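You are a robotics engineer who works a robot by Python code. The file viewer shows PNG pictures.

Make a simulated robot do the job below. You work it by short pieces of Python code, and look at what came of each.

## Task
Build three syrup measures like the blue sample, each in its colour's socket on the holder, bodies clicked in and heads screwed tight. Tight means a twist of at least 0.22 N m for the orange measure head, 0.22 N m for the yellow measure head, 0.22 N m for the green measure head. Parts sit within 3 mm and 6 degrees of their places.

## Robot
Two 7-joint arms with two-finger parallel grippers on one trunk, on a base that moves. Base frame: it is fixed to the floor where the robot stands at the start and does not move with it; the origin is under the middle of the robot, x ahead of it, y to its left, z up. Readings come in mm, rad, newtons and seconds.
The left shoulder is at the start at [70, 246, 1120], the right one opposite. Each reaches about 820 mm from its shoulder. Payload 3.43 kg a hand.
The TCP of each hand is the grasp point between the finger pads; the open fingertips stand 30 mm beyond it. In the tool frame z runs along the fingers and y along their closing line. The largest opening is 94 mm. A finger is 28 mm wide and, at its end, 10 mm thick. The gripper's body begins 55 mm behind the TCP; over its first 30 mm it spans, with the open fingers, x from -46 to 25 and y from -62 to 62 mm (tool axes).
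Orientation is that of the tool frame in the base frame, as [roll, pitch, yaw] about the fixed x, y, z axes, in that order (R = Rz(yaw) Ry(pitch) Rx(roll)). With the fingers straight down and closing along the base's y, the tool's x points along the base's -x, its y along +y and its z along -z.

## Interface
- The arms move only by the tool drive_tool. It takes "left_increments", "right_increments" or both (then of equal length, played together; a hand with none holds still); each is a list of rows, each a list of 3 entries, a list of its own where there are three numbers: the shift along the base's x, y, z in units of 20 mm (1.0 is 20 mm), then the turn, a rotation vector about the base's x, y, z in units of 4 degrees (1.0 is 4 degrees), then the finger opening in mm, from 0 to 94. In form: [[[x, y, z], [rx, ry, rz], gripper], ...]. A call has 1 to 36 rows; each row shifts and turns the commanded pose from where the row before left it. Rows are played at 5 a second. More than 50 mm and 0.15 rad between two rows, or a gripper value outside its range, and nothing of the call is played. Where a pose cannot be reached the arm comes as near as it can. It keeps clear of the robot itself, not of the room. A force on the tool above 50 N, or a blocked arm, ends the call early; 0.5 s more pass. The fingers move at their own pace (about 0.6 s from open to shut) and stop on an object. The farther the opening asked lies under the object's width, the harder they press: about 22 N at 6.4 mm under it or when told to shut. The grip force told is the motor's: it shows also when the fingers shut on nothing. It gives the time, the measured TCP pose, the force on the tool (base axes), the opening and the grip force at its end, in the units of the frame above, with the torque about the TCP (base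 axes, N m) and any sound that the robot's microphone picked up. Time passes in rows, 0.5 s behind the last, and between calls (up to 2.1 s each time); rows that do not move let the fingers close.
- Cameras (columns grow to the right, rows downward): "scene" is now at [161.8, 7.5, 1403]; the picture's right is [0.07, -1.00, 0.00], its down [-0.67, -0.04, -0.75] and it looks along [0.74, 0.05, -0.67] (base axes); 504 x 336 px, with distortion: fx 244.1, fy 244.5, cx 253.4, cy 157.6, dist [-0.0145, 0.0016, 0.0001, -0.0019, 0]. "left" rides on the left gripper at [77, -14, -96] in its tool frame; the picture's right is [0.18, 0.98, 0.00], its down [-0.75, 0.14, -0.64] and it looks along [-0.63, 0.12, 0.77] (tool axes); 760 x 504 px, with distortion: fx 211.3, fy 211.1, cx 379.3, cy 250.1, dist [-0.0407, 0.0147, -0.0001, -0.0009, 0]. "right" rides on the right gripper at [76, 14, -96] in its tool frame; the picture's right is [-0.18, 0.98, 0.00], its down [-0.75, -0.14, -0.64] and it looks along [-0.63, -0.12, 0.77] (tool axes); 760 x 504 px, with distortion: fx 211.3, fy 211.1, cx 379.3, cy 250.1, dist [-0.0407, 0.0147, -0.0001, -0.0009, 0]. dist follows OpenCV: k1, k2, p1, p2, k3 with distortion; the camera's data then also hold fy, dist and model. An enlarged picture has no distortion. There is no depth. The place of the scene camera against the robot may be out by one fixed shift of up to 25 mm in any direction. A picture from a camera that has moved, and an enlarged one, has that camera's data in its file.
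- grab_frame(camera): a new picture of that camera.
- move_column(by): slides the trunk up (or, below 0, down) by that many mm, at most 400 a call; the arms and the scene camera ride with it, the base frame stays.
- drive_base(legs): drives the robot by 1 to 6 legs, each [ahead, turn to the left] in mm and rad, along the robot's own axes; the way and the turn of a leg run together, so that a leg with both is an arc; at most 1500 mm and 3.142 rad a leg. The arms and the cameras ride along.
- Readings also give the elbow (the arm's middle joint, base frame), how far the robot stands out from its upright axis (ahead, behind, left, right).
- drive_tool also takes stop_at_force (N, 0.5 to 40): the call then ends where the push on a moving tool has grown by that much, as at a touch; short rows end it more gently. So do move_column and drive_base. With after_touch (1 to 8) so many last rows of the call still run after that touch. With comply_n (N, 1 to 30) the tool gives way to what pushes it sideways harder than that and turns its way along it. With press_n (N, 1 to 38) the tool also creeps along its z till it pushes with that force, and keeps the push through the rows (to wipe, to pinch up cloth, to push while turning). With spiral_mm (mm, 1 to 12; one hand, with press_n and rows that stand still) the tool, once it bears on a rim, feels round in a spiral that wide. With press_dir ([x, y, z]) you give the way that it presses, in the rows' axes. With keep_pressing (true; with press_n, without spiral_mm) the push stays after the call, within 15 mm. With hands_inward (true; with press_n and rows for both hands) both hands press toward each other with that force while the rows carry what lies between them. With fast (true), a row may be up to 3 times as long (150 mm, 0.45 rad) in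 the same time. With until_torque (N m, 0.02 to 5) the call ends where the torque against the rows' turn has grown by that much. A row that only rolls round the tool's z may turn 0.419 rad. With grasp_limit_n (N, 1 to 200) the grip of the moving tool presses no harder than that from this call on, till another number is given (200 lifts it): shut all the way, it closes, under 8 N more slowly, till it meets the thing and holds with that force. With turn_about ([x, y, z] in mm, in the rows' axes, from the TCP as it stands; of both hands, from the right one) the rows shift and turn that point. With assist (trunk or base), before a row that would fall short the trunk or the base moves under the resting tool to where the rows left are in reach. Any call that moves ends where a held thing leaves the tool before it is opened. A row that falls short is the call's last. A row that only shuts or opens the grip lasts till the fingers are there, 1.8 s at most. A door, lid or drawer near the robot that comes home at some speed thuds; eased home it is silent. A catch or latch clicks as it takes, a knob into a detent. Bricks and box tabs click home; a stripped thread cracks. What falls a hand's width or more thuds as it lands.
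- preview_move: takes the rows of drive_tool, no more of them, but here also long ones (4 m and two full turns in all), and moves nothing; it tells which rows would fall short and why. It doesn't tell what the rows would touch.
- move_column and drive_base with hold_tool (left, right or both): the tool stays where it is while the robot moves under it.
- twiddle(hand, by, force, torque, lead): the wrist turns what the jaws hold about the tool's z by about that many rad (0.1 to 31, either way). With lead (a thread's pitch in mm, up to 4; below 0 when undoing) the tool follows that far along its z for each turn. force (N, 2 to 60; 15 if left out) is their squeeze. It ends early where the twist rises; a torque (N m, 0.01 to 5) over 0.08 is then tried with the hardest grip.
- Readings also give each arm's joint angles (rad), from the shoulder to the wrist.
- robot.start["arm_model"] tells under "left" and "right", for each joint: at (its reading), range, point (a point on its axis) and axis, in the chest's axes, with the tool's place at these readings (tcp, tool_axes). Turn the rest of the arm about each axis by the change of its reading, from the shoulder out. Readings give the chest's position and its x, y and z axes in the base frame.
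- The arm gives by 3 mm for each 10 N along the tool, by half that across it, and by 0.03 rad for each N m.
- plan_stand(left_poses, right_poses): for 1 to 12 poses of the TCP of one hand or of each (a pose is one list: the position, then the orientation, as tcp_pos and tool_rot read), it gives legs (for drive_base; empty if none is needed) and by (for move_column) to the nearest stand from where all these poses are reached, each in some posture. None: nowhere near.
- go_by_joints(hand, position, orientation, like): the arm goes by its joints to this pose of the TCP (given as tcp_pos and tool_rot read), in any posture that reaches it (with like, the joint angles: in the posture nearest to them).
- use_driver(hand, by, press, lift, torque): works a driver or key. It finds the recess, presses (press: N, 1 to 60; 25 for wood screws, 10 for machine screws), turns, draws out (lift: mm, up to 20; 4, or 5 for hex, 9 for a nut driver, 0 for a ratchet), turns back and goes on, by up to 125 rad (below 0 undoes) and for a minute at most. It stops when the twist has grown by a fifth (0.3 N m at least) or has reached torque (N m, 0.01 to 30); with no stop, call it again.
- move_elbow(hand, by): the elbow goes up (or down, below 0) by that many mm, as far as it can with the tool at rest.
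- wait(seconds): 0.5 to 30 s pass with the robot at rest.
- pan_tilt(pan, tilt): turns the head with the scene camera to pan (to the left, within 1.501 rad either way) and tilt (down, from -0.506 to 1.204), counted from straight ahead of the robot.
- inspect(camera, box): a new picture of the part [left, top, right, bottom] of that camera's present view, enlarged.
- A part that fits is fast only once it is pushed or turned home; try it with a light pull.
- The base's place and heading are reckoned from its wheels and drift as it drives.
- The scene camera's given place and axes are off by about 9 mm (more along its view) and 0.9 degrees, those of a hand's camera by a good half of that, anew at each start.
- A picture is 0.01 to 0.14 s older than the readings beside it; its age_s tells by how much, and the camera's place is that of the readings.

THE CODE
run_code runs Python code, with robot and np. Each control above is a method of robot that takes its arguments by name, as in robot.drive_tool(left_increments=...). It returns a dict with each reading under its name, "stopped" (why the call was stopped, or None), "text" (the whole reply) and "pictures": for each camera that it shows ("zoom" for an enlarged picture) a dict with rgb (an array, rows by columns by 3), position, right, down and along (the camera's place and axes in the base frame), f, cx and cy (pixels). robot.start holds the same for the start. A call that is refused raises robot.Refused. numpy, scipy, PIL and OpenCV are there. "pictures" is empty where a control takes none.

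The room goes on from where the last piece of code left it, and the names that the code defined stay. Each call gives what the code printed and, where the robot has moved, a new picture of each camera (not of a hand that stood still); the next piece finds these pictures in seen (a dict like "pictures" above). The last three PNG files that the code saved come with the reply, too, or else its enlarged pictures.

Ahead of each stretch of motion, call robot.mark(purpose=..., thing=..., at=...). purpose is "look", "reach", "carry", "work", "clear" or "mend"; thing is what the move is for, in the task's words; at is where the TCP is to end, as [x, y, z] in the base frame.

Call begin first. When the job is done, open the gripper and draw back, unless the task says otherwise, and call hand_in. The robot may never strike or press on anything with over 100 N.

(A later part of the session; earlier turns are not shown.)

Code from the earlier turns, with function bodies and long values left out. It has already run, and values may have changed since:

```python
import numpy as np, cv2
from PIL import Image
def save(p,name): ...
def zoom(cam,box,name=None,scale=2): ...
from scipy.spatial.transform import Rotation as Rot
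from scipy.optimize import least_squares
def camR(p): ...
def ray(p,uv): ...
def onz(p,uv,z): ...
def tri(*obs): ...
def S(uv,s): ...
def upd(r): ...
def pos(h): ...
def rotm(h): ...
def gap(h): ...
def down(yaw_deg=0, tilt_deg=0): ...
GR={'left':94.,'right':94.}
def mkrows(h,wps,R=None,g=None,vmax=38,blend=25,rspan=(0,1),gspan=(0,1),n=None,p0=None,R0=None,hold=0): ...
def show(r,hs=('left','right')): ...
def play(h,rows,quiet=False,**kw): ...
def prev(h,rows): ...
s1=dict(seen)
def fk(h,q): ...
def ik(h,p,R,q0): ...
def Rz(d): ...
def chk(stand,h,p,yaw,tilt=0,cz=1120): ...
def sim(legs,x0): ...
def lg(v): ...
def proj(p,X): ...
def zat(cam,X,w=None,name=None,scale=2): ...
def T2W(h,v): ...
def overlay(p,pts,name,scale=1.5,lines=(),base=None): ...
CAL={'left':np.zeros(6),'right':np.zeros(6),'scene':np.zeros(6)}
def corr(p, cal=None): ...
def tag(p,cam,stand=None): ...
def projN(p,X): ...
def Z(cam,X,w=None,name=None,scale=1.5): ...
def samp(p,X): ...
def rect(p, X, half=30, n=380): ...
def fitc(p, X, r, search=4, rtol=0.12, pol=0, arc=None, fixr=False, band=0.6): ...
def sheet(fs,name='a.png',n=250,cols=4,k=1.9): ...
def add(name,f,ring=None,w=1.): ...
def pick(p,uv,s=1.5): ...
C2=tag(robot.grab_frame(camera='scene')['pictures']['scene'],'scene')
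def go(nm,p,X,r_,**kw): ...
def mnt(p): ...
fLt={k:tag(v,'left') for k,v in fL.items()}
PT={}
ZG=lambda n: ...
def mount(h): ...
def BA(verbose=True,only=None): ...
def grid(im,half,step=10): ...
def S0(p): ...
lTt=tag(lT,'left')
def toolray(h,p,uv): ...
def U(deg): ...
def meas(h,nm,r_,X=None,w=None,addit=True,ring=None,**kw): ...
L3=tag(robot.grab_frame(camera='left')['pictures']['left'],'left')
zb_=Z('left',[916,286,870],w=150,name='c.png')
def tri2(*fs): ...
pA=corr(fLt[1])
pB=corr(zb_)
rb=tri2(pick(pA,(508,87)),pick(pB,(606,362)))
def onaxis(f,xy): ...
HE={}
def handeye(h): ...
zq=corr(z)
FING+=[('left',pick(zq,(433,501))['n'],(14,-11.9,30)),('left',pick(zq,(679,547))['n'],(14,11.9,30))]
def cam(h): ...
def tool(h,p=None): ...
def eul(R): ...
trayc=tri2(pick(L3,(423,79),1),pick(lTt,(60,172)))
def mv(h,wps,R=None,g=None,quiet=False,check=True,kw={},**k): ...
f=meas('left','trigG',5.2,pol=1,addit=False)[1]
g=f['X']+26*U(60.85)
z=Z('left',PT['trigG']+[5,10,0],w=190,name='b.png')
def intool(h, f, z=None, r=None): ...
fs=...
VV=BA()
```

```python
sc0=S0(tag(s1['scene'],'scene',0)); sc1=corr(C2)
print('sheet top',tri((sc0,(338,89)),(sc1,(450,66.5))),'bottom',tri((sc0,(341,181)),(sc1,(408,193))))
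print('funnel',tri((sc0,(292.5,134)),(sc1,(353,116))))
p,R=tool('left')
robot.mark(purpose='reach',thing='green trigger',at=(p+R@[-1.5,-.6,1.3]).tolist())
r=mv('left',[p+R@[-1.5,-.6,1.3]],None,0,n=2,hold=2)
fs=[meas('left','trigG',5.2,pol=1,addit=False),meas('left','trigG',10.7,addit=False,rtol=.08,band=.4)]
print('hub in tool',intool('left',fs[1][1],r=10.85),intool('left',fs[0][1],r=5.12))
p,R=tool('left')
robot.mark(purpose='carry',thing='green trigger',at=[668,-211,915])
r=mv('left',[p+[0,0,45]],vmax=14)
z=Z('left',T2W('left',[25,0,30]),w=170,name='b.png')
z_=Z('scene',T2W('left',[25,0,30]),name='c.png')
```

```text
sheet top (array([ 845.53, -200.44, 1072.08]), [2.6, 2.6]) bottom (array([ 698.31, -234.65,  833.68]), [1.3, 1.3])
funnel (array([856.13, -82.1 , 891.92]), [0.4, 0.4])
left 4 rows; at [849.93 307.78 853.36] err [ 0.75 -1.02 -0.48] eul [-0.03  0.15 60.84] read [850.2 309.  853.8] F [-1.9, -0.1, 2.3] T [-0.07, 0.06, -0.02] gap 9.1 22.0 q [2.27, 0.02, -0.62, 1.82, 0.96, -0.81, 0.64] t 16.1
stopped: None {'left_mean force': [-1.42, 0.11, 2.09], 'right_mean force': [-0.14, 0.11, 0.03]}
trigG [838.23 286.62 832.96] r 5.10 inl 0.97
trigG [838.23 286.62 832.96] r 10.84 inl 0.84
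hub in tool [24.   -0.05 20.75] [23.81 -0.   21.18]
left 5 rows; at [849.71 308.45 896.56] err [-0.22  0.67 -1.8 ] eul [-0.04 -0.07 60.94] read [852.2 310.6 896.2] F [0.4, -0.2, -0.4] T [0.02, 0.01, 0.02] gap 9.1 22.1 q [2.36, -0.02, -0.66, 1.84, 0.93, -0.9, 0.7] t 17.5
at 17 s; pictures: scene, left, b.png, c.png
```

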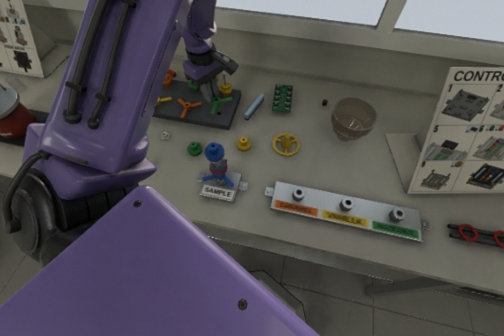

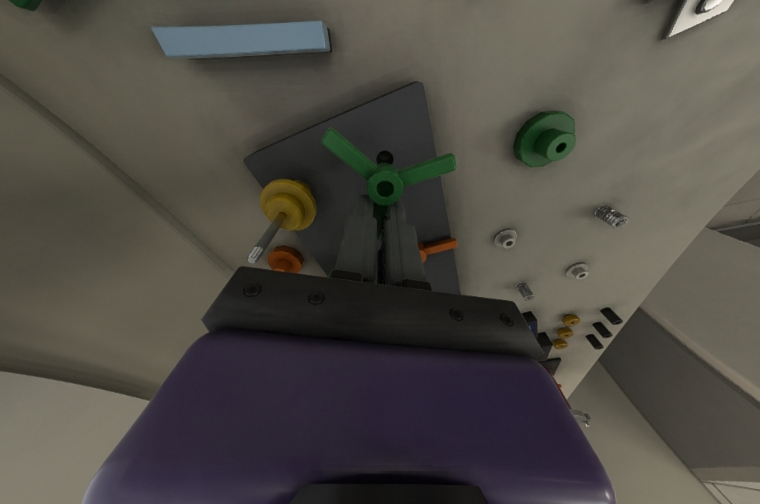

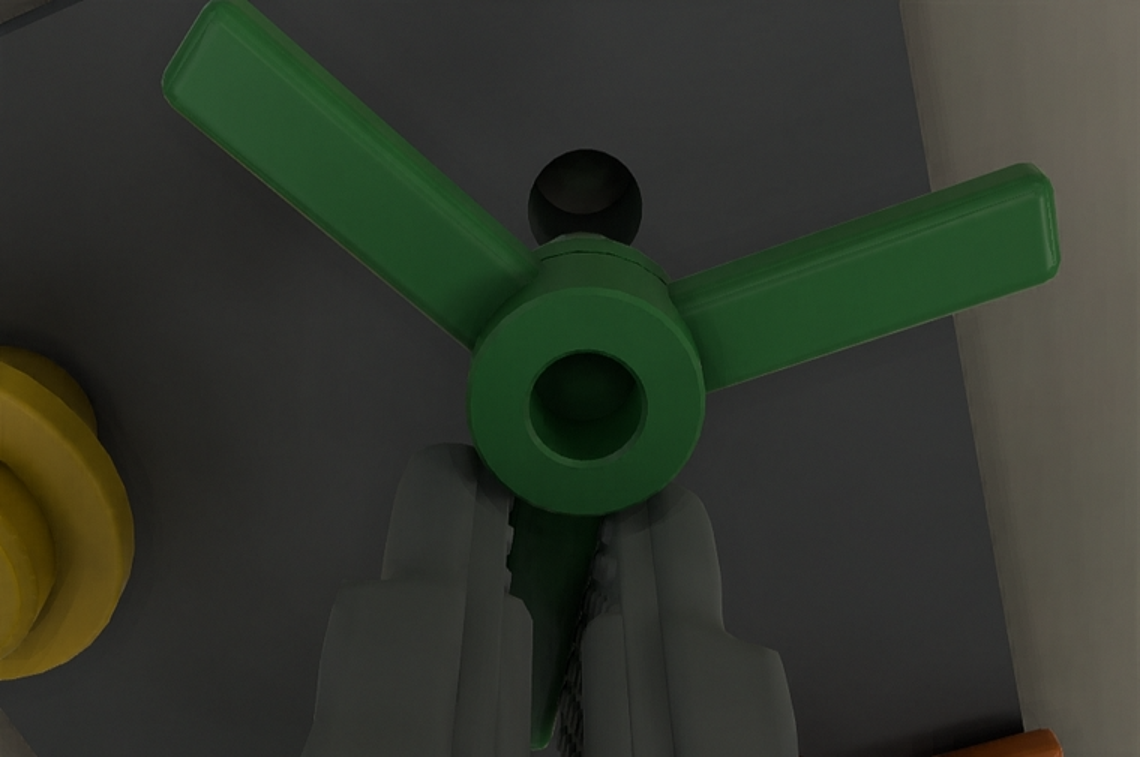

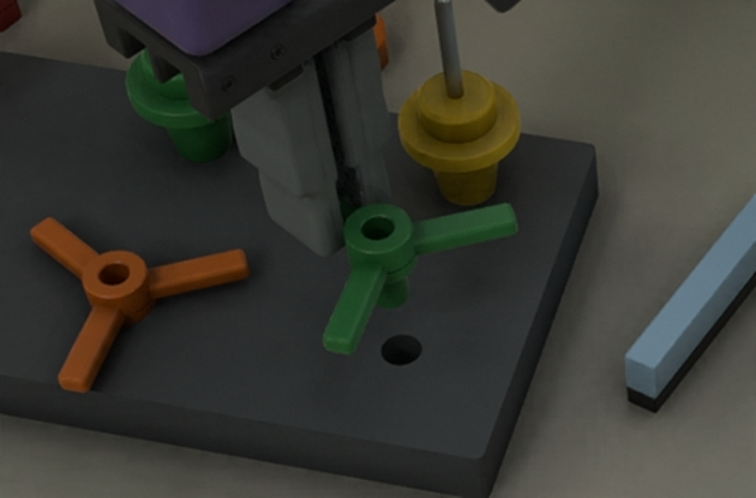

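```python
fh=fitc(z,[838.2,286.6,816],6.7,search=3,arc=(140,340)); print('tray hole',onaxis(fh,(838.0,286.6)),fh['r'],fh['inl'])
def held(h,r_,guess,**kw):
    X=tool(h)[0]+tool(h)[1]@np.array(guess,float); kw.setdefault('search',2)
    f=fitc(Z(h,X,kw.pop('w',None)),X,r_,**kw); return f
fa=held('left',10.85,[24,0,21],rtol=.05,band=.4); print('hub',intool('left',fa,r=10.85))
p,R=tool('left')
tg=PT['sockG']+23.9*U(.87); tg[2]=912
robot.mark(purpose='carry',thing='green trigger',at=[tg[0],tg[1],872])
r=mv('left',[[800,230,945],[700,-100,945],tg],down(.87),blend=120)
mnt(cam('left'))
z=Z('left',T2W('left',[24,0,50]),w=170,name='b.png')
```

```text
tray hole [837.14 286.82 821.07] 7.053363697347983 1.0
hub [24.13 -0.06 20.47]
left 22 rows; at [ 665.69 -211.14  914.3 ] err [0.25 0.27 2.3 ] eul [0.18 0.02 0.57] read [ 667.  -211.4  913.7] F [-0.3, 0.5, 0.3] T [-0.01, 0.0, 0.01] gap 9.1 22.0 q [2.16, -0.26, 0.77, 1.29, -0.26, -1.21, 1.77] t 22.3
at 22 s; pictures: scene, left, b.png
```

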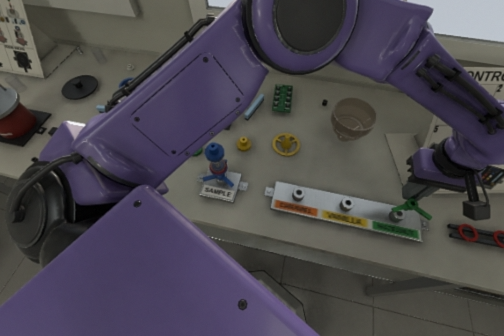

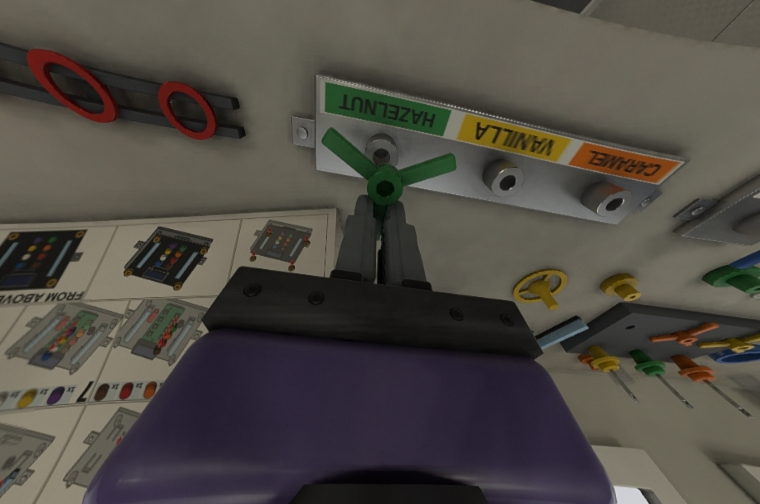

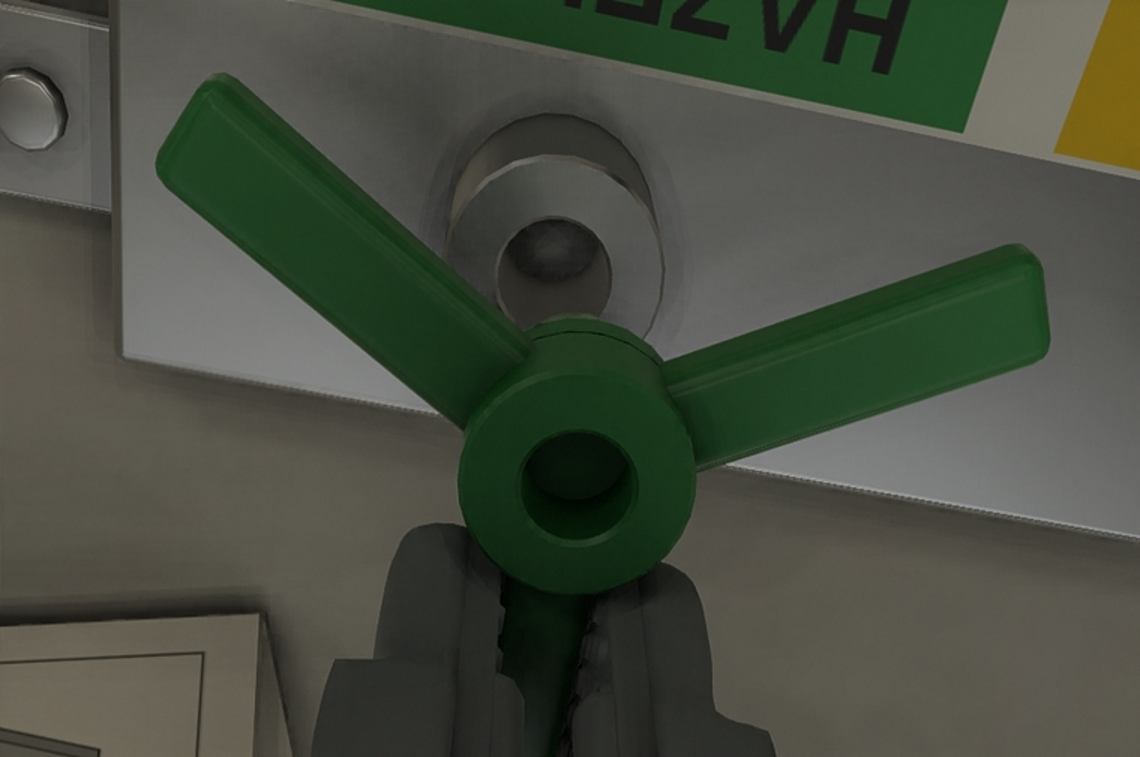

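```python
fs=[meas('left','sockG',7.1,arc=(60,300),search=4,rtol=.08),meas('left','sockG',13.5,arc=(90,270),addit=False,search=4,rtol=.08),meas('left','sockY',7.1,search=4,pol=1),meas('left','sockO',7.1,search=4,pol=1),meas('left','boltR',4.6,search=4),meas('left','ring1',14.3,search=4,rtol=.05),meas('left','ring2',14.3,search=4,rtol=.05,w=200)]
fa=held('left',10.85,[24,0,21],rtol=.05,band=.4); print('hub',intool('left',fa,r=10.85)); fs.append(('hub',fa))
sheet(fs,n=230,cols=4,k=1.5)
VV=BA(); handeye('left')
for k,v in VV.items(): 
    if k[0]=='left': print(k[:2],v)
```

```text
sockG [ 641.13 -213.03  833.72] r 7.06 inl 0.98
sockG [ 641.07 -213.33  833.72] r 13.85 inl 0.86
sockY [638.91 -99.29 833.72] r 6.84 inl 0.82
sockO [636.89  14.9  833.72] r 6.77 inl 0.82
boltR [ 642.36 -284.94  804.47] r 4.49 inl 0.61
ring1 [ 642.52 -373.03  813.88] r 13.95 inl 0.99
ring2 [ 645.15 -447.61  813.88] r 13.90 inl 1.00
hub [24.11 -0.02 20.75]
left [ 1.92  2.32 -0.13  2.08  0.61 -5.36] +- [0.31 0.44 0.66 2.19 1.21 1.09]
right [ 2.02 -0.76  6.5  -4.24 10.33 -1.05] +- [0.44 0.46 0.65 1.9  1.8  1.44]
scene [11.4  13.12 -4.9   6.6  -5.91  7.51] +- [3.56 3.81 3.2  3.84 3.29 2.37]
stands {0: array([ 0.2 ,  6.29, 15.49])} rad {}
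rms 0.19 []
{'boltL': [635.6, 89.0, 803.6], 'boltR': [642.9, -285.0, 803.6], 'disc1': [733.5, 419.8, 809.5], 'disc2': [637.8, 506.4, 809.5], 'disc3': [986.5, 677.5, 809.5], 'headG': [709.8, 317.2, 826.5], 'headO': [994.7, 369.6, 826.5], 'headY': [758.5, 188.5, 826.5], 'ring1': [643.3, -373.7, 812.7], 'ring2': [645.9, -448.8, 812.7], 'ring3': [648.4, -523.7, 812.7], 'sockG': [641.8, -212.7, 832.6], 'sockO': [637.5, 17.1, 832.6], 'sockY': [639.6, -98.0, 832.6], 'trigG': [837.8, 286.9, 832.5], 'trigO': [836.3, 386.9, 832.5], 'trigY': [834.6, 486.8, 832.5]}
left cam in tool [ 75.07 -12.72 -99.36] [-0.04  0.17  0.19 -0.42  0.03 -0.39] [ 0.47 -0.04  0.24 -0.59 -0.07 -0.37  0.14  0.03  0.07 -0.47  0.11 -0.29  0.17  0.69  0.08  0.28 -0.72  0.27]
('left', 0) [-0.05  0.07  0.11 -0.27 -0.08  0.17]
('left', 1) [ 0.18  0.21 -0.09 -0.15  0.02  0.08]
('left', 1) [-0.01 -0.64 -0.04  1.    0.08 -0.79]
('left', 1) [-0.6  -0.05  0.3  -0.02 -0.89  0.15]
('left', 1) [ 0.05  0.25 -0.33 -0.32  0.49  0.24]
at 22 s; pictures: a.png
```

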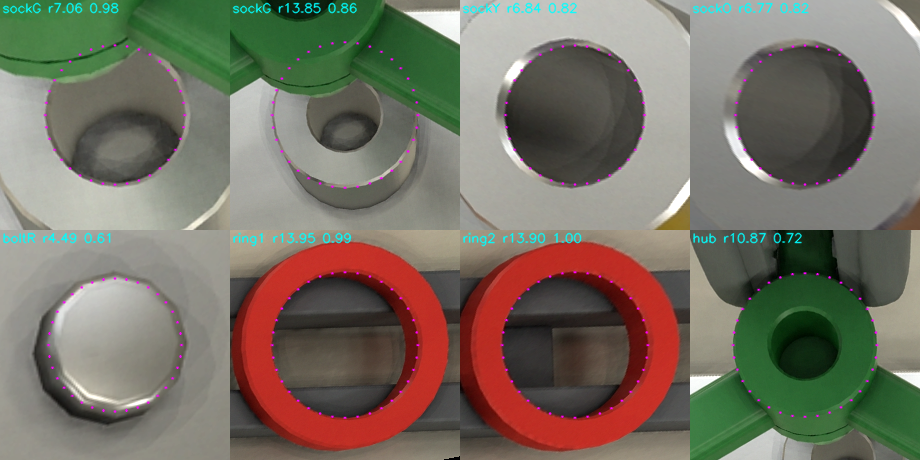

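```python
def W(f,z):
    p=corr(f['p']); d=camR(p)@f['n']; return p['position']+d*(z-p['position'][2])/d[2]
def Wt(h,f,zt=None,r=None):
    p,R=tool(h,f['p']); return p+R@intool(h,f,zt,r)
hub=Wt('left',fa,20.7); sk=W(fs[0][1],832.6); print(hub,sk,W(fs[1][1],832.8))
zs_=Z('scene',hub-[0,0,25])
def circ(X,r): return [np.array(X)+r*U(a) for a in range(0,361,15)]
overlay(zs_,[hub-[0,0,k] for k in (0,10,20,30,40)],'a.png',2,[circ(hub,11),circ(sk,14),circ(hub-[0,0,30],6.5)])
```

```text
[ 641.8  -211.41  893.58] [ 641.67 -212.97  832.6 ] [ 641.56 -213.29  832.8 ]
at 22 s; pictures: a.png
```

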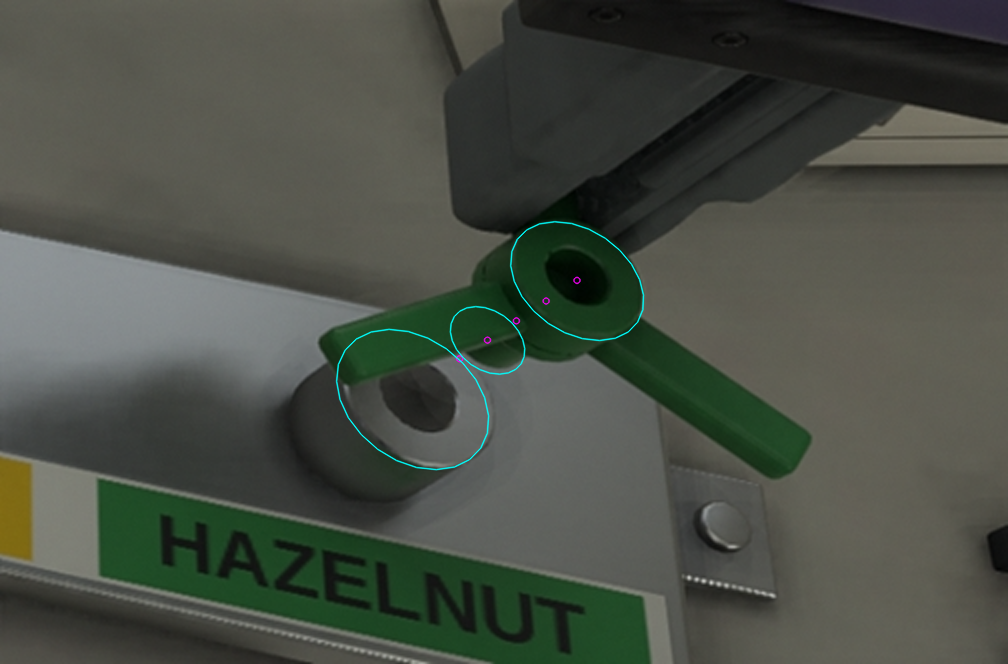

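```python
p,R=tool('left')
d=np.r_[(sk-hub)[:2]+[0,-.15],-27]
r=mv('left',[p+d],down(.87),vmax=10)
fs=[meas('left','sockG',13.85,arc=(125,235),addit=False,search=2,fixr=True),meas('left','sockY',6.85,search=3,pol=1,addit=False),meas('left','ring1',14,search=3,rtol=.05,addit=False)]
fa=held('left',10.85,[24,0,21],rtol=.05,band=.4); print('hub',intool('left',fa,r=10.85),Wt('left',fa,20.7)); fs.append(('hub',fa))
sheet(fs,n=250,cols=4,k=1.5)
```

```text
left 4 rows; at [ 667.75 -212.79  884.59] err [ 1.95  0.12 -2.68] eul [-0.2  -0.09  1.07] read [ 667.5 -212.   884.7] F [0.0, -0.1, -0.4] T [0.01, -0.03, 0.0] gap 9.1 22.0 q [2.09, -0.25, 0.78, 1.28, -0.36, -1.17, 1.8] t 23.6
sockG [ 643.25 -213.63  832.59] r 13.85 inl 0.92
sockY [640.97 -99.5  832.59] r 6.81 inl 0.78
ring1 [ 644.83 -373.02  812.74] r 13.92 inl 0.99
hub [24.08 -0.05 20.79] [ 643.67 -213.37  863.85]
at 24 s; pictures: scene, left, a.png
```

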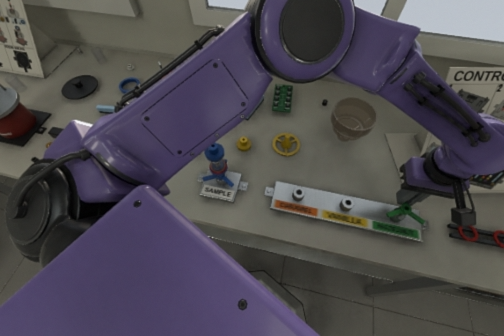

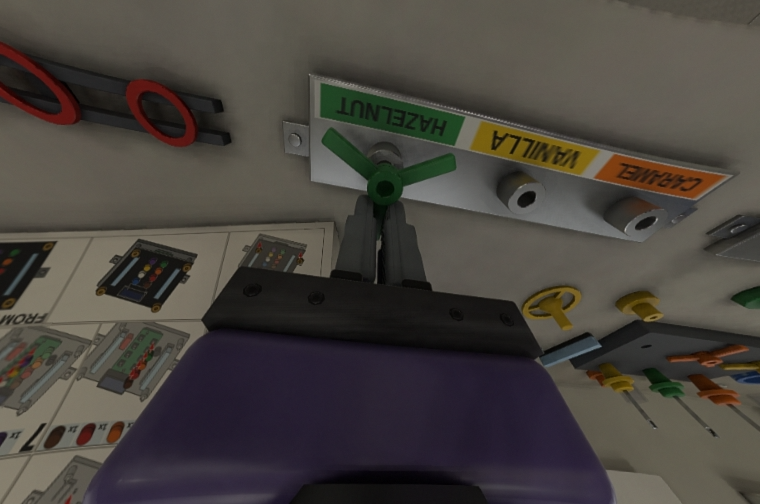

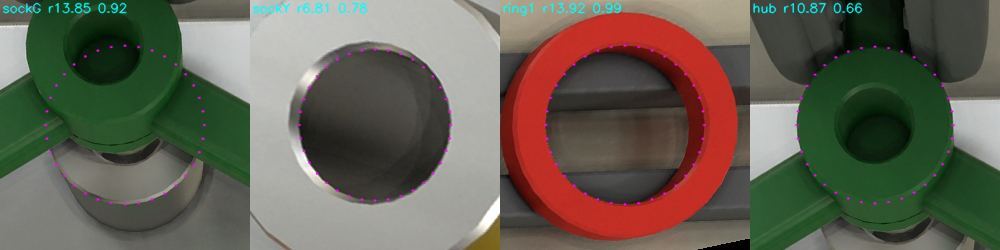

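```python
EST={}
def measpose(h):
    p,R=tool(h); R2=rotm(h)
    return (p+pos(h))/2,Rot.from_rotvec(Rot.from_matrix(R2@R.T).as_rotvec()/2).as_matrix()@R
for h in('left','right'): EST[h]=measpose(h)
EST['left']=(EST['left'][0],down(.95))
def track(h,rows,r,free=True):
    pm,Rm=measpose(h); p,R=EST[h]
    for row in rows: p=p+np.array(row[0])*20; R=Rot.from_rotvec(np.radians(np.array(row[1])*4)).as_matrix()@R
    dv=Rot.from_matrix(Rm@R.T).as_rotvec()
    kp=.4 if (free and not r['stopped'] and np.linalg.norm(pm-p)<4) else 1; kr=.3 if np.linalg.norm(dv)<.015 else 1
    EST[h]=(p+kp*(pm-p),Rot.from_rotvec(dv*kr).as_matrix()@R); return pm-p
def rep(h,r,n='',e=''):
    print(h,n,'at',EST[h][0],'dev',e,'eul',eul(EST[h][1]),'F',r[h+'_ft_force'],'T',r[h+'_torque'],'gap',r[h+'_finger_gap'],r[h+'_finger_force'],'q',np.round(r[h+'_joint angles'],2).tolist(),'t',r['clock'])
    ex={k:v for k,v in r.items() if k not in robot.start and 'allow a turn' not in k and not (k.endswith('mean force') and not k.startswith(h))}
    if r['stopped'] or ex: print('   stopped:',r['stopped'],ex)
def run(h,rows,**kw):
    r=play(h,rows,quiet=True,**kw); e=track(h,rows,r,free='press_n' not in kw); rep(h,r,len(rows),e); return r
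def mv(h,wps,R=None,g=None,check=True,kw={},**k):
    p0,R0=EST[h]; rows=mkrows(h,wps,R,g,p0=p0,R0=R0,**k)
    if check:
        t=robot.preview_move(**{h+'_increments':rows})['text']
        if not t.startswith('every'): print(t); raise RuntimeError('not in reach')
    return run(h,rows,**kw)
def P(h): return EST[h][0].copy()
def lin(h,d,n,g=None): return [[(np.array(d,float)/n/20).tolist(),[0,0,0],float(GR[h] if g is None else g)] for i in range(n)]
def still(h,n,g=None): return lin(h,[0,0,0],n,g)
r=run('left',lin('left',[-.4,-.25,-2],1)+lin('left',[0,0,-20],8),stop_at_force=5)
z=Z('left',T2W('left',[24,0,30]),w=170,name='b.png')
fa=held('left',10.85,[24,0,21],rtol=.05,band=.4); print('hub',intool('left',fa,r=10.85),Wt('left',fa,20.7))
```

```text
left 9 at [ 666.86 -212.49  868.37] dev [-0.36  0.15  5.72] eul [-0.06 -0.05  0.98] F [0.7, -1.1, 0.4] T [0.01, -0.02, 0.03] gap 9.1 21.6 q [2.06, -0.27, 0.76, 1.27, -0.37, -1.13, 1.79] t 26.0
   stopped: stopped in row 9 (left hand): the force on the tool changed by as much as was asked; the commanded pose now lies on the row's line, as far along as the tool got {'stopped in row 9 (left hand)': "the force on the tool changed by as much as was asked; the commanded pose now lies on the row's line, as far along as the tool got"}
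hub [24.18 -0.09 20.51] [ 642.51 -213.97  847.45]
at 26 s; pictures: scene, left, b.png
```

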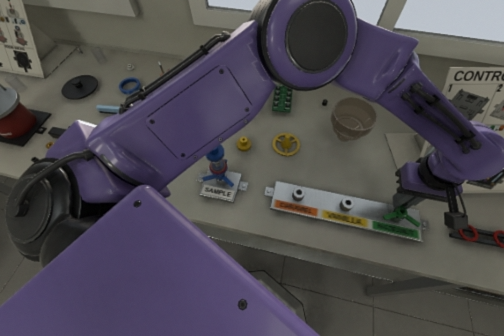

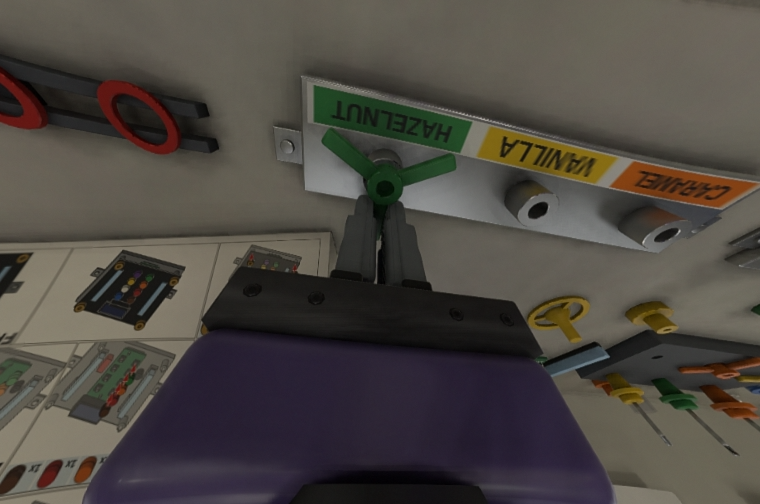

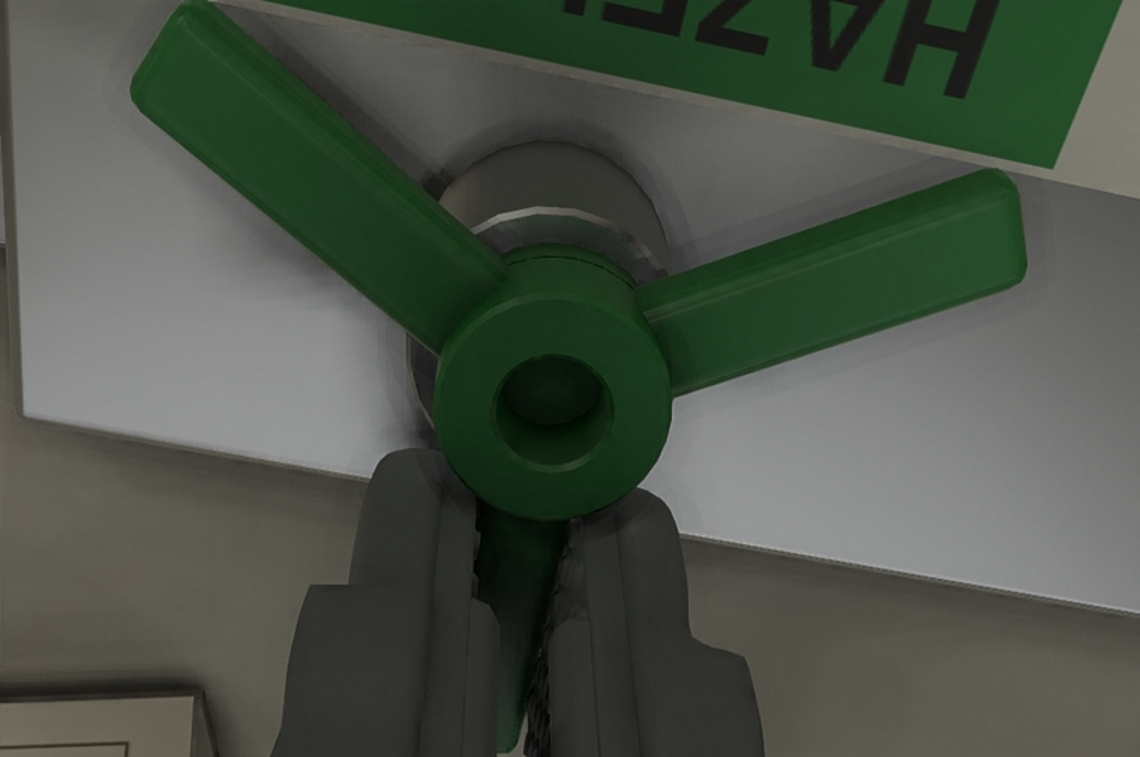

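```python
def trig_reach(nm,thing,via):
    p=P('left')
    robot.mark(purpose='clear',thing=LAST[0],at=(p+[0,0,50]).tolist())
    run('left',still('left',1,24))
    g=PT[nm]+26*U(60.85); g[2]=853.5
    robot.mark(purpose='reach',thing=thing,at=g.tolist())
    mv('left',[p+[0,0,75]]+via+[g+[0,0,90],g],down(60.85),blend=60,rspan=(.15,.8))
    fa=held('left',10.85,[26,0,21],rtol=.05,band=.4,search=4); t=intool('left',fa,r=10.85); print('hub',t,fa['inl'])
    LAST[0]=thing; return t
LAST=['green trigger']
t=trig_reach('trigO','orange trigger',[[810,200,945]])
zs_=Z('scene',PT['sockG']+[0,0,10],name='a.png')
```

```text
left 1 at [ 666.91 -212.53  868.29] dev [ 0.11 -0.09 -0.19] eul [-0.1  -0.08  0.99] F [-0.3, 0.2, -0.2] T [-0.06, 0.01, 0.0] gap 24.0 0.0 q [2.06, -0.27, 0.76, 1.27, -0.37, -1.13, 1.79] t 26.5
   stopped: None {'left_mean force': [0.34, 0.05, 0.12]}
left 30 at [849.   409.29 853.53] dev [ 0.06 -0.7   0.08] eul [ 0.06 -0.01 60.85] F [0.0, 0.0, -0.4] T [0.01, 0.01, 0.03] gap 24.0 0.0 q [2.65, 0.73, -0.48, 1.72, -0.31, -0.78, 1.3] t 32.9
hub [25.36  0.44 19.44] 0.8416666666666667
at 33 s; pictures: scene, left, a.png
```

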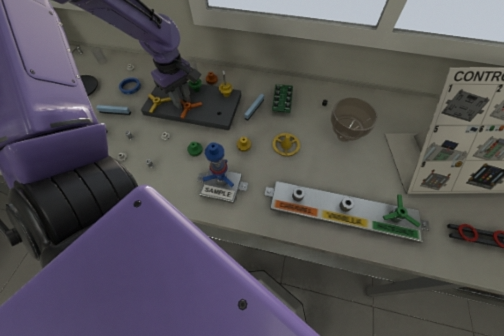

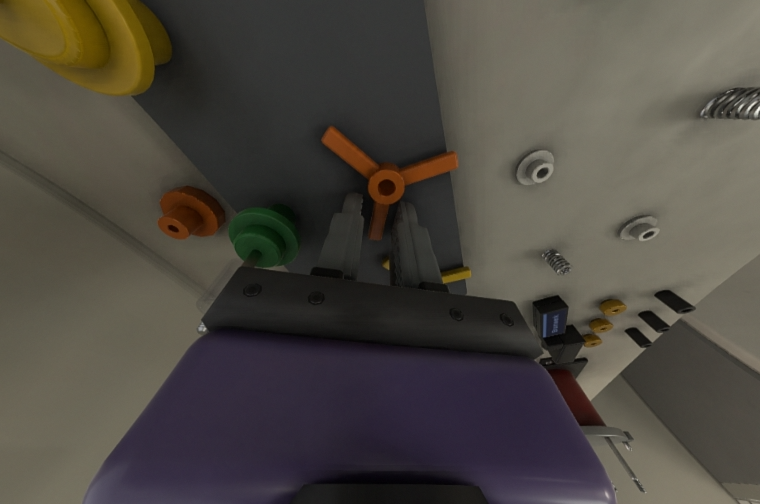

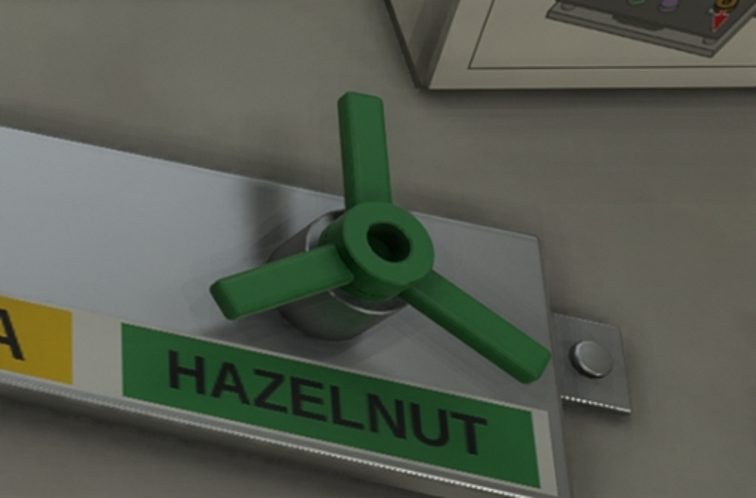

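```python
def trig_carry(t,sock,thing):
    R=EST['left'][1]
    run('left',lin('left',R@[0,t[1],0],1,0)+still('left',2,0))
    fa=held('left',10.85,[t[0],0,t[2]],rtol=.05,band=.4); t=intool('left',fa,r=10.85); print('hub',t,fa['inl'])
    p=P('left'); tg=PT[sock]+t[0]*U(.87); tg[2]=877+t[2]
    robot.mark(purpose='carry',thing=thing,at=[tg[0],tg[1],845+t[2]])
    mv('left',[p+[0,0,90],[815,190,945],tg+[0,0,45],tg],down(.87),blend=55,rspan=(.22,.88))
    fa=held('left',10.85,t,rtol=.05,band=.4); t2=intool('left',fa,r=10.85); print('hub',t2,fa['inl'])
    a=meas('left',sock,13.85,arc=(115,245),addit=False,search=3,fixr=True); b=meas('left',sock,7.06,arc=(125,235),addit=False,search=3,fixr=True)
    sheet([a,b,('hub',fa)],n=250,k=1.5)
    hub=Wt('left',fa,t2[2]); d=a[1]['X']-hub; print('hub',hub,'offset',d,b[1]['X']-hub)
    return d
d=trig_carry(t,'sockO','orange trigger')
```

```text
left 3 at [848.47 409.65 853.18] dev [-0.35  0.37 -0.89] eul [ 0.11 -0.01 60.85] F [-0.1, 0.0, -0.4] T [0.0, 0.01, 0.04] gap 8.8 21.4 q [2.65, 0.73, -0.48, 1.72, -0.31, -0.78, 1.3] t 33.8
   stopped: None {'left_mean force': [0.55, -0.3, 0.06]}
hub [25.46  0.02 19.47] 0.8333333333333334
left 21 at [662.45  17.76 897.38] dev [-1.32  0.77  2.28] eul [0.01 0.07 0.87] F [-0.2, -0.7, -0.3] T [0.01, 0.0, 0.02] gap 8.8 22.3 q [2.63, 0.03, 0.43, 2.18, -0.28, -0.64, 1.36] t 38.3
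hub [25.19  0.06 20.18] 0.65
sockO [637.37  17.24 832.59] r 13.85 inl 0.82
sockO [637.7   17.26 832.59] r 7.06 inl 0.99
hub [636.54  17.85 878.6 ] offset [  0.83  -0.61 -46.01] [  1.15  -0.59 -46.01]
at 38 s; pictures: scene, left, a.png
```

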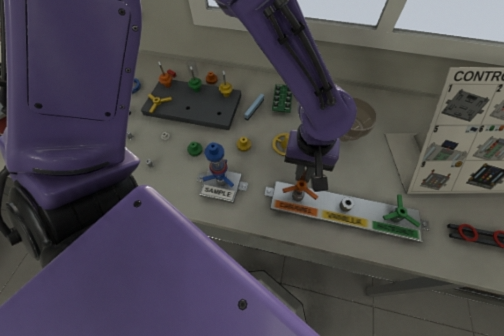

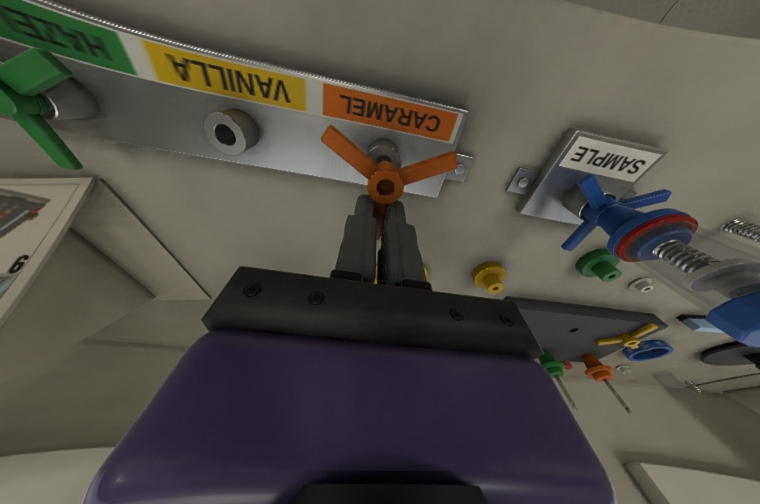

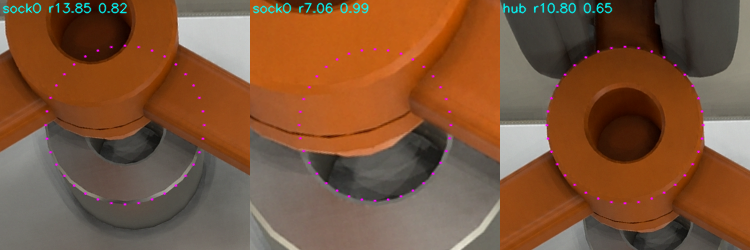

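```python
zSide=tag(zoom('left',[560,190,760,345],'a.png',1.5),'left')
zSide2=tag(zoom('left',[640,225,760,325],'b.png',1.5),'left')
def trig_insert(d):
    rows=lin('left',[d[0]*.7,d[1]*.7,-5],1)+lin('left',[d[0]*.3,d[1]*.3,-5],1)+lin('left',[0,0,d[2]+10+12.5+5],4)+lin('left',[0,0,-7],4)
    run('left',rows,stop_at_force=5)
    fa=held('left',10.85,[25,0,20],rtol=.05,band=.4); t2=intool('left',fa,r=10.85); print('hub',t2,Wt('left',fa,t2[2]))
trig_insert(d+[.1,0,0])
```

```text
left 10 at [663.76  16.94 867.09] dev [ 0.38 -0.21  5.22] eul [0.02 0.11 0.87] F [0.2, 0.2, -1.3] T [-0.02, -0.03, -0.02] gap 8.8 21.8 q [2.55, -0.03, 0.4, 2.15, -0.32, -0.54, 1.34] t 40.9
   stopped: stopped in row 10 (left hand): the force on the tool changed by as much as was asked; the commanded pose now lies on the row's line, as far along as the tool got {'stopped in row 10 (left hand)': "the force on the tool changed by as much as was asked; the commanded pose now lies on the row's line, as far along as the tool got"}
hub [25.28 -0.01 19.85] [638.79  16.4  846.79]
at 41 s; pictures: scene, left, a.png, b.png
```

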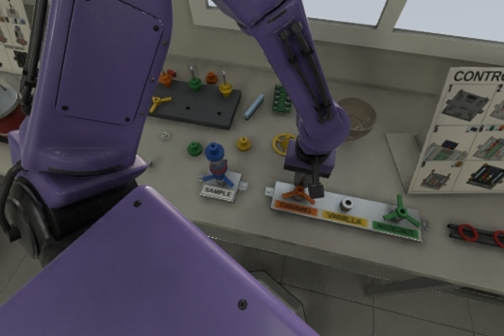

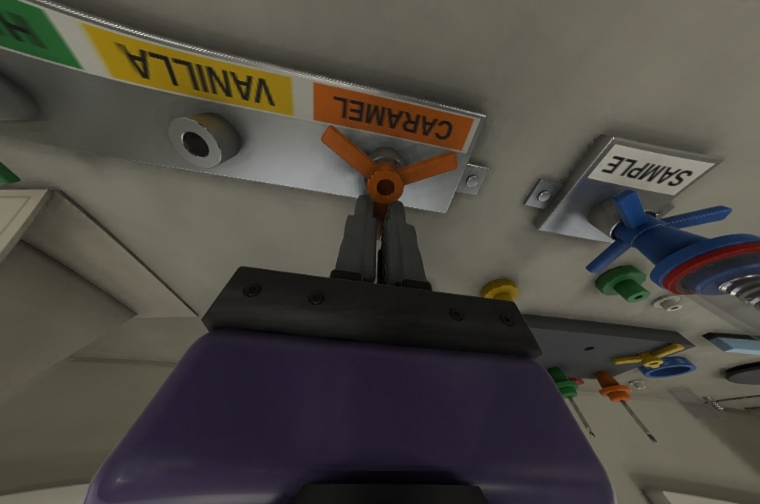

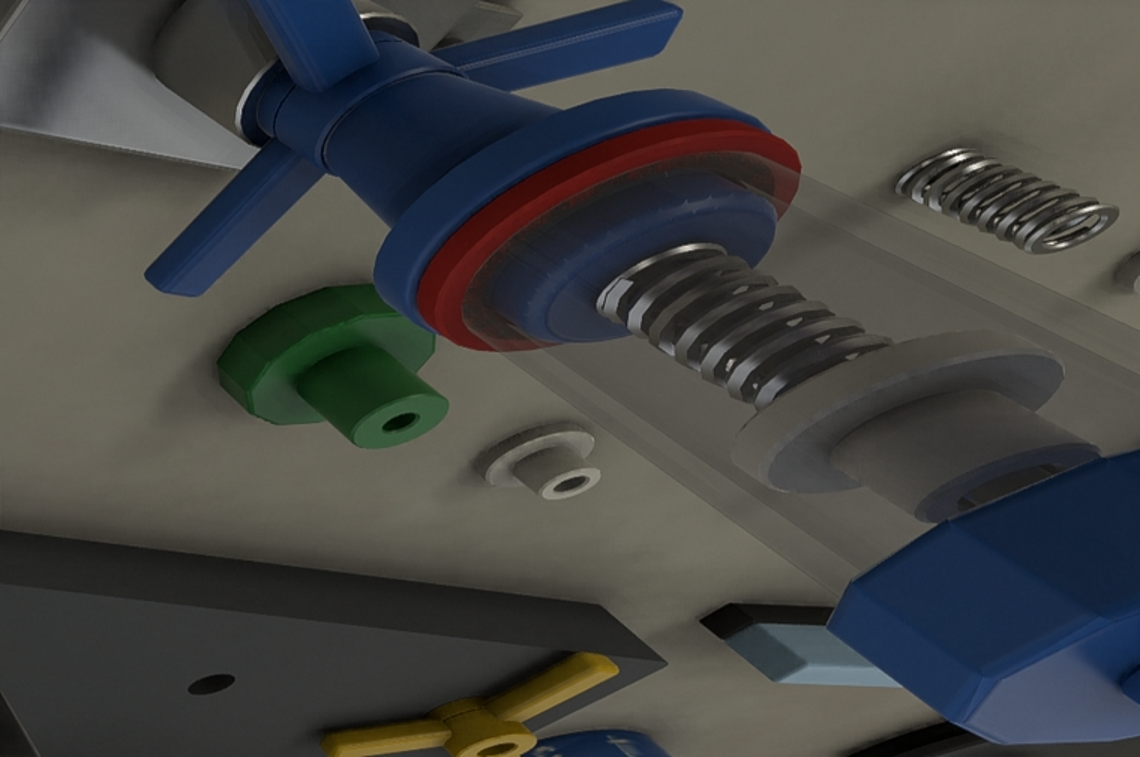

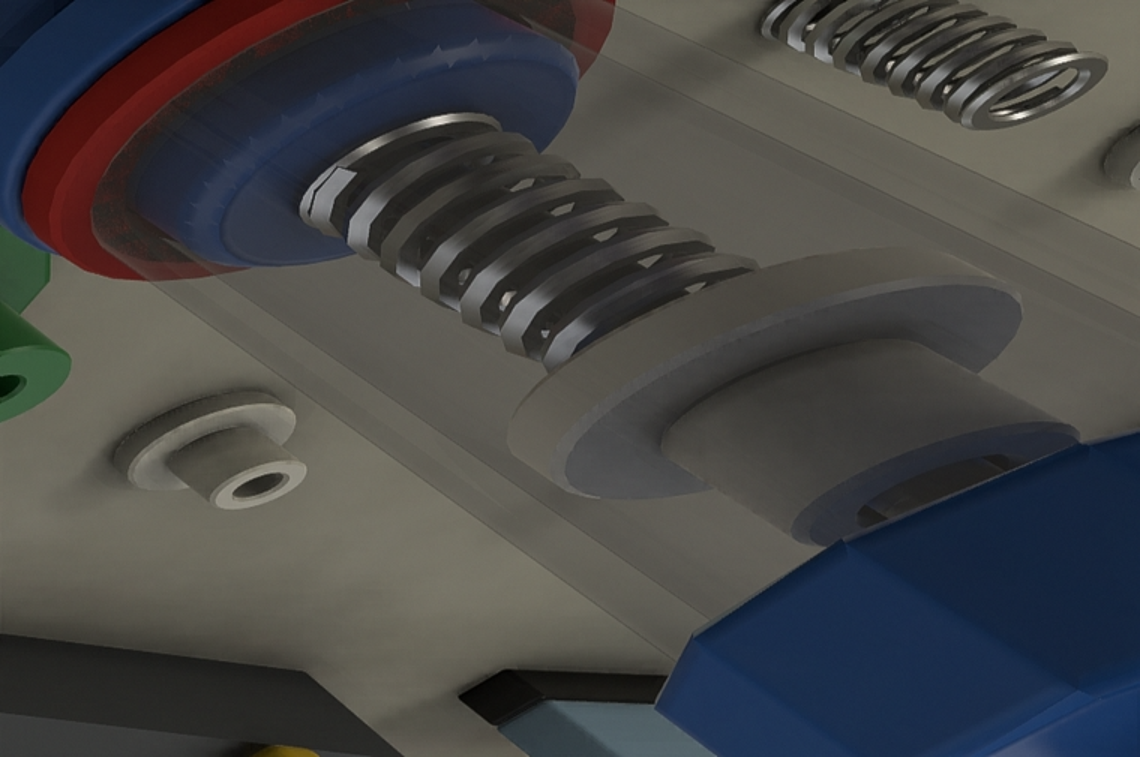

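```python
zSide3=tag(zoom('left',[570,180,760,325]),'left')
t=trig_reach('trigY','yellow trigger',[[810,200,945]])
# profile of the sample from the side view: overlay guesses
ax=np.array([633.6,211.6])
prof=[(832.6,14),(834.8,11),(846.8,11),(874,22),(880,22),(883,20.5),(890,13.5),(914,6.5),(914,12),(917,12),(925,7),(938,22),(949,22)]
overlay(corr(zSide),[],'a.png',1.5,[circ(np.r_[ax,z_],r_) for z_,r_ in prof])
```

```text
left 1 at [663.54  17.23 866.66] dev [-0.54  0.73 -1.07] eul [0.05 0.15 0.86] F [0.8, 0.6, 0.8] T [0.0, 0.0, 0.0] gap 23.9 0.0 q [2.55, -0.02, 0.4, 2.16, -0.32, -0.54, 1.34] t 41.5
   stopped: None {'left_mean force': [-0.04, -0.06, 0.11]}
left 26 at [847.47 508.75 853.51] dev [ 0.57 -1.96  0.02] eul [-0.01  0.01 60.9 ] F [0.1, -0.6, -0.7] T [0.04, -0.01, 0.01] gap 23.9 0.1 q [2.57, 0.73, -0.7, 1.54, 0.09, -0.83, 0.84] t 47.0
hub [24.59  1.83 20.24] 0.825
at 47 s; pictures: scene, left, a.png
```

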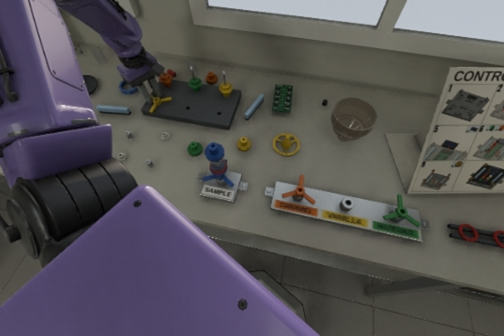

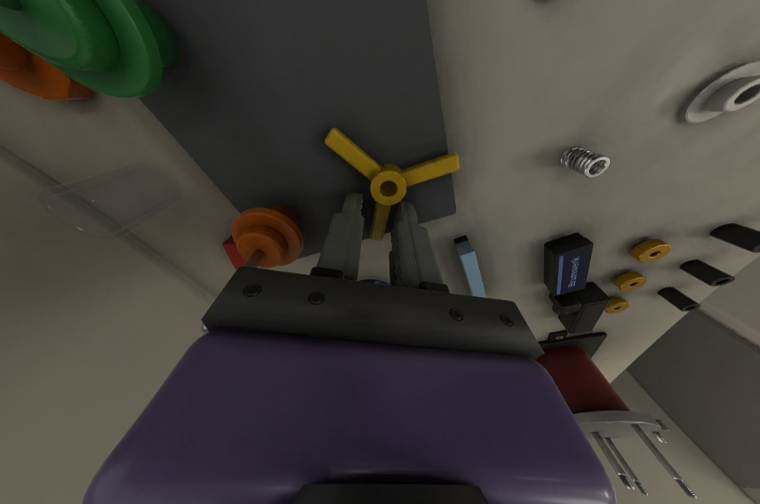

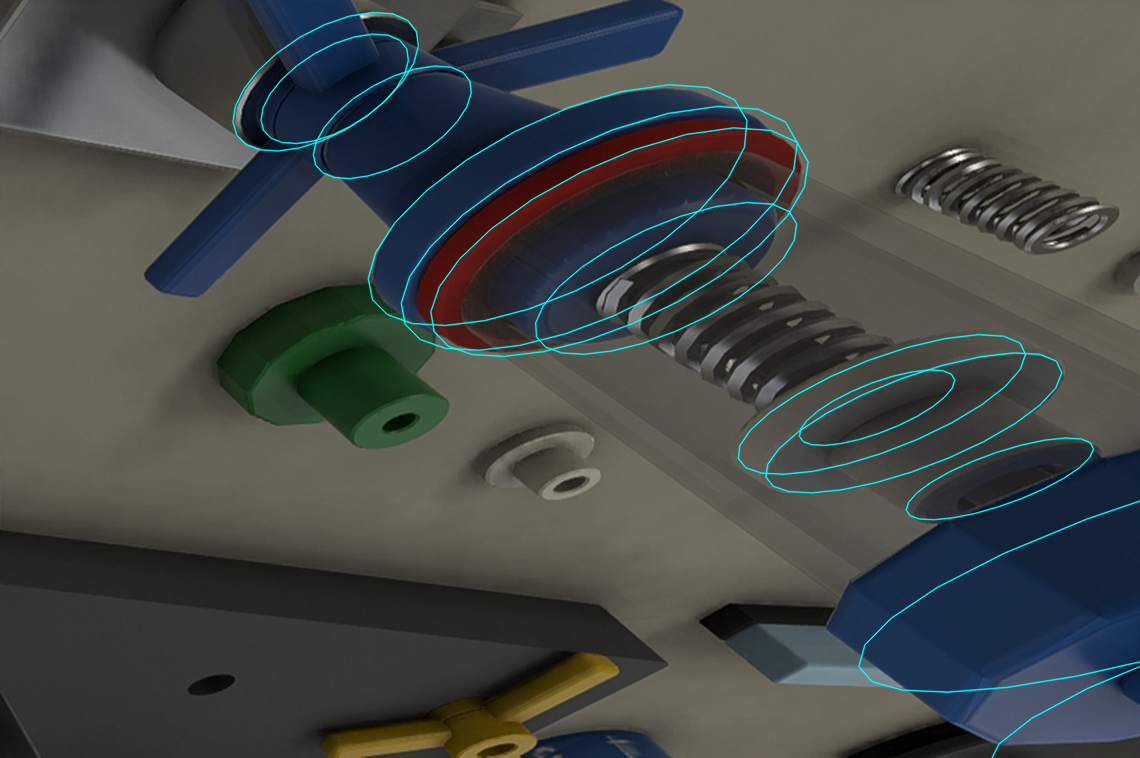

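```python
f_=Z('left',[712,513,815]); Image.fromarray(f_['rgb']).save('b.png'); SPR2=[f_]
TB=[Z('left',[1000,420,830],w=200)]
BO=[Z('left',[913,487,860],w=150)]
d=trig_carry(t,'sockY','yellow trigger')
```

```text
left 3 at [845.72 509.15 853.62] dev [-0.38 -1.23  0.28] eul [-0.01  0.01 60.96] F [0.5, 0.0, -0.2] T [0.04, 0.0, 0.04] gap 8.8 21.4 q [2.57, 0.73, -0.7, 1.54, 0.09, -0.83, 0.84] t 47.6
   stopped: None {'left_mean force': [0.81, -0.11, 0.08]}
hub [25.06 -0.03 20.15] 0.8166666666666667
left 29 at [664.56 -97.38 897.13] dev [-0.29  0.5  -0.06] eul [-0.03  0.    0.79] F [-0.4, -0.1, 0.5] T [0.02, -0.04, 0.02] gap 8.8 21.7 q [2.51, -0.25, 0.52, 1.81, 0.01, -0.79, 1.35] t 53.8
hub [24.84 -0.   20.88] 0.7166666666666667
sockY [640.48 -98.57 832.59] r 13.85 inl 0.87
sockY [640.44 -98.43 832.59] r 7.06 inl 0.87
hub [639.62 -96.87 876.21] offset [  0.86  -1.7  -43.63] [  0.82  -1.56 -43.63]
at 54 s; pictures: scene, left, b.png, a.png
```

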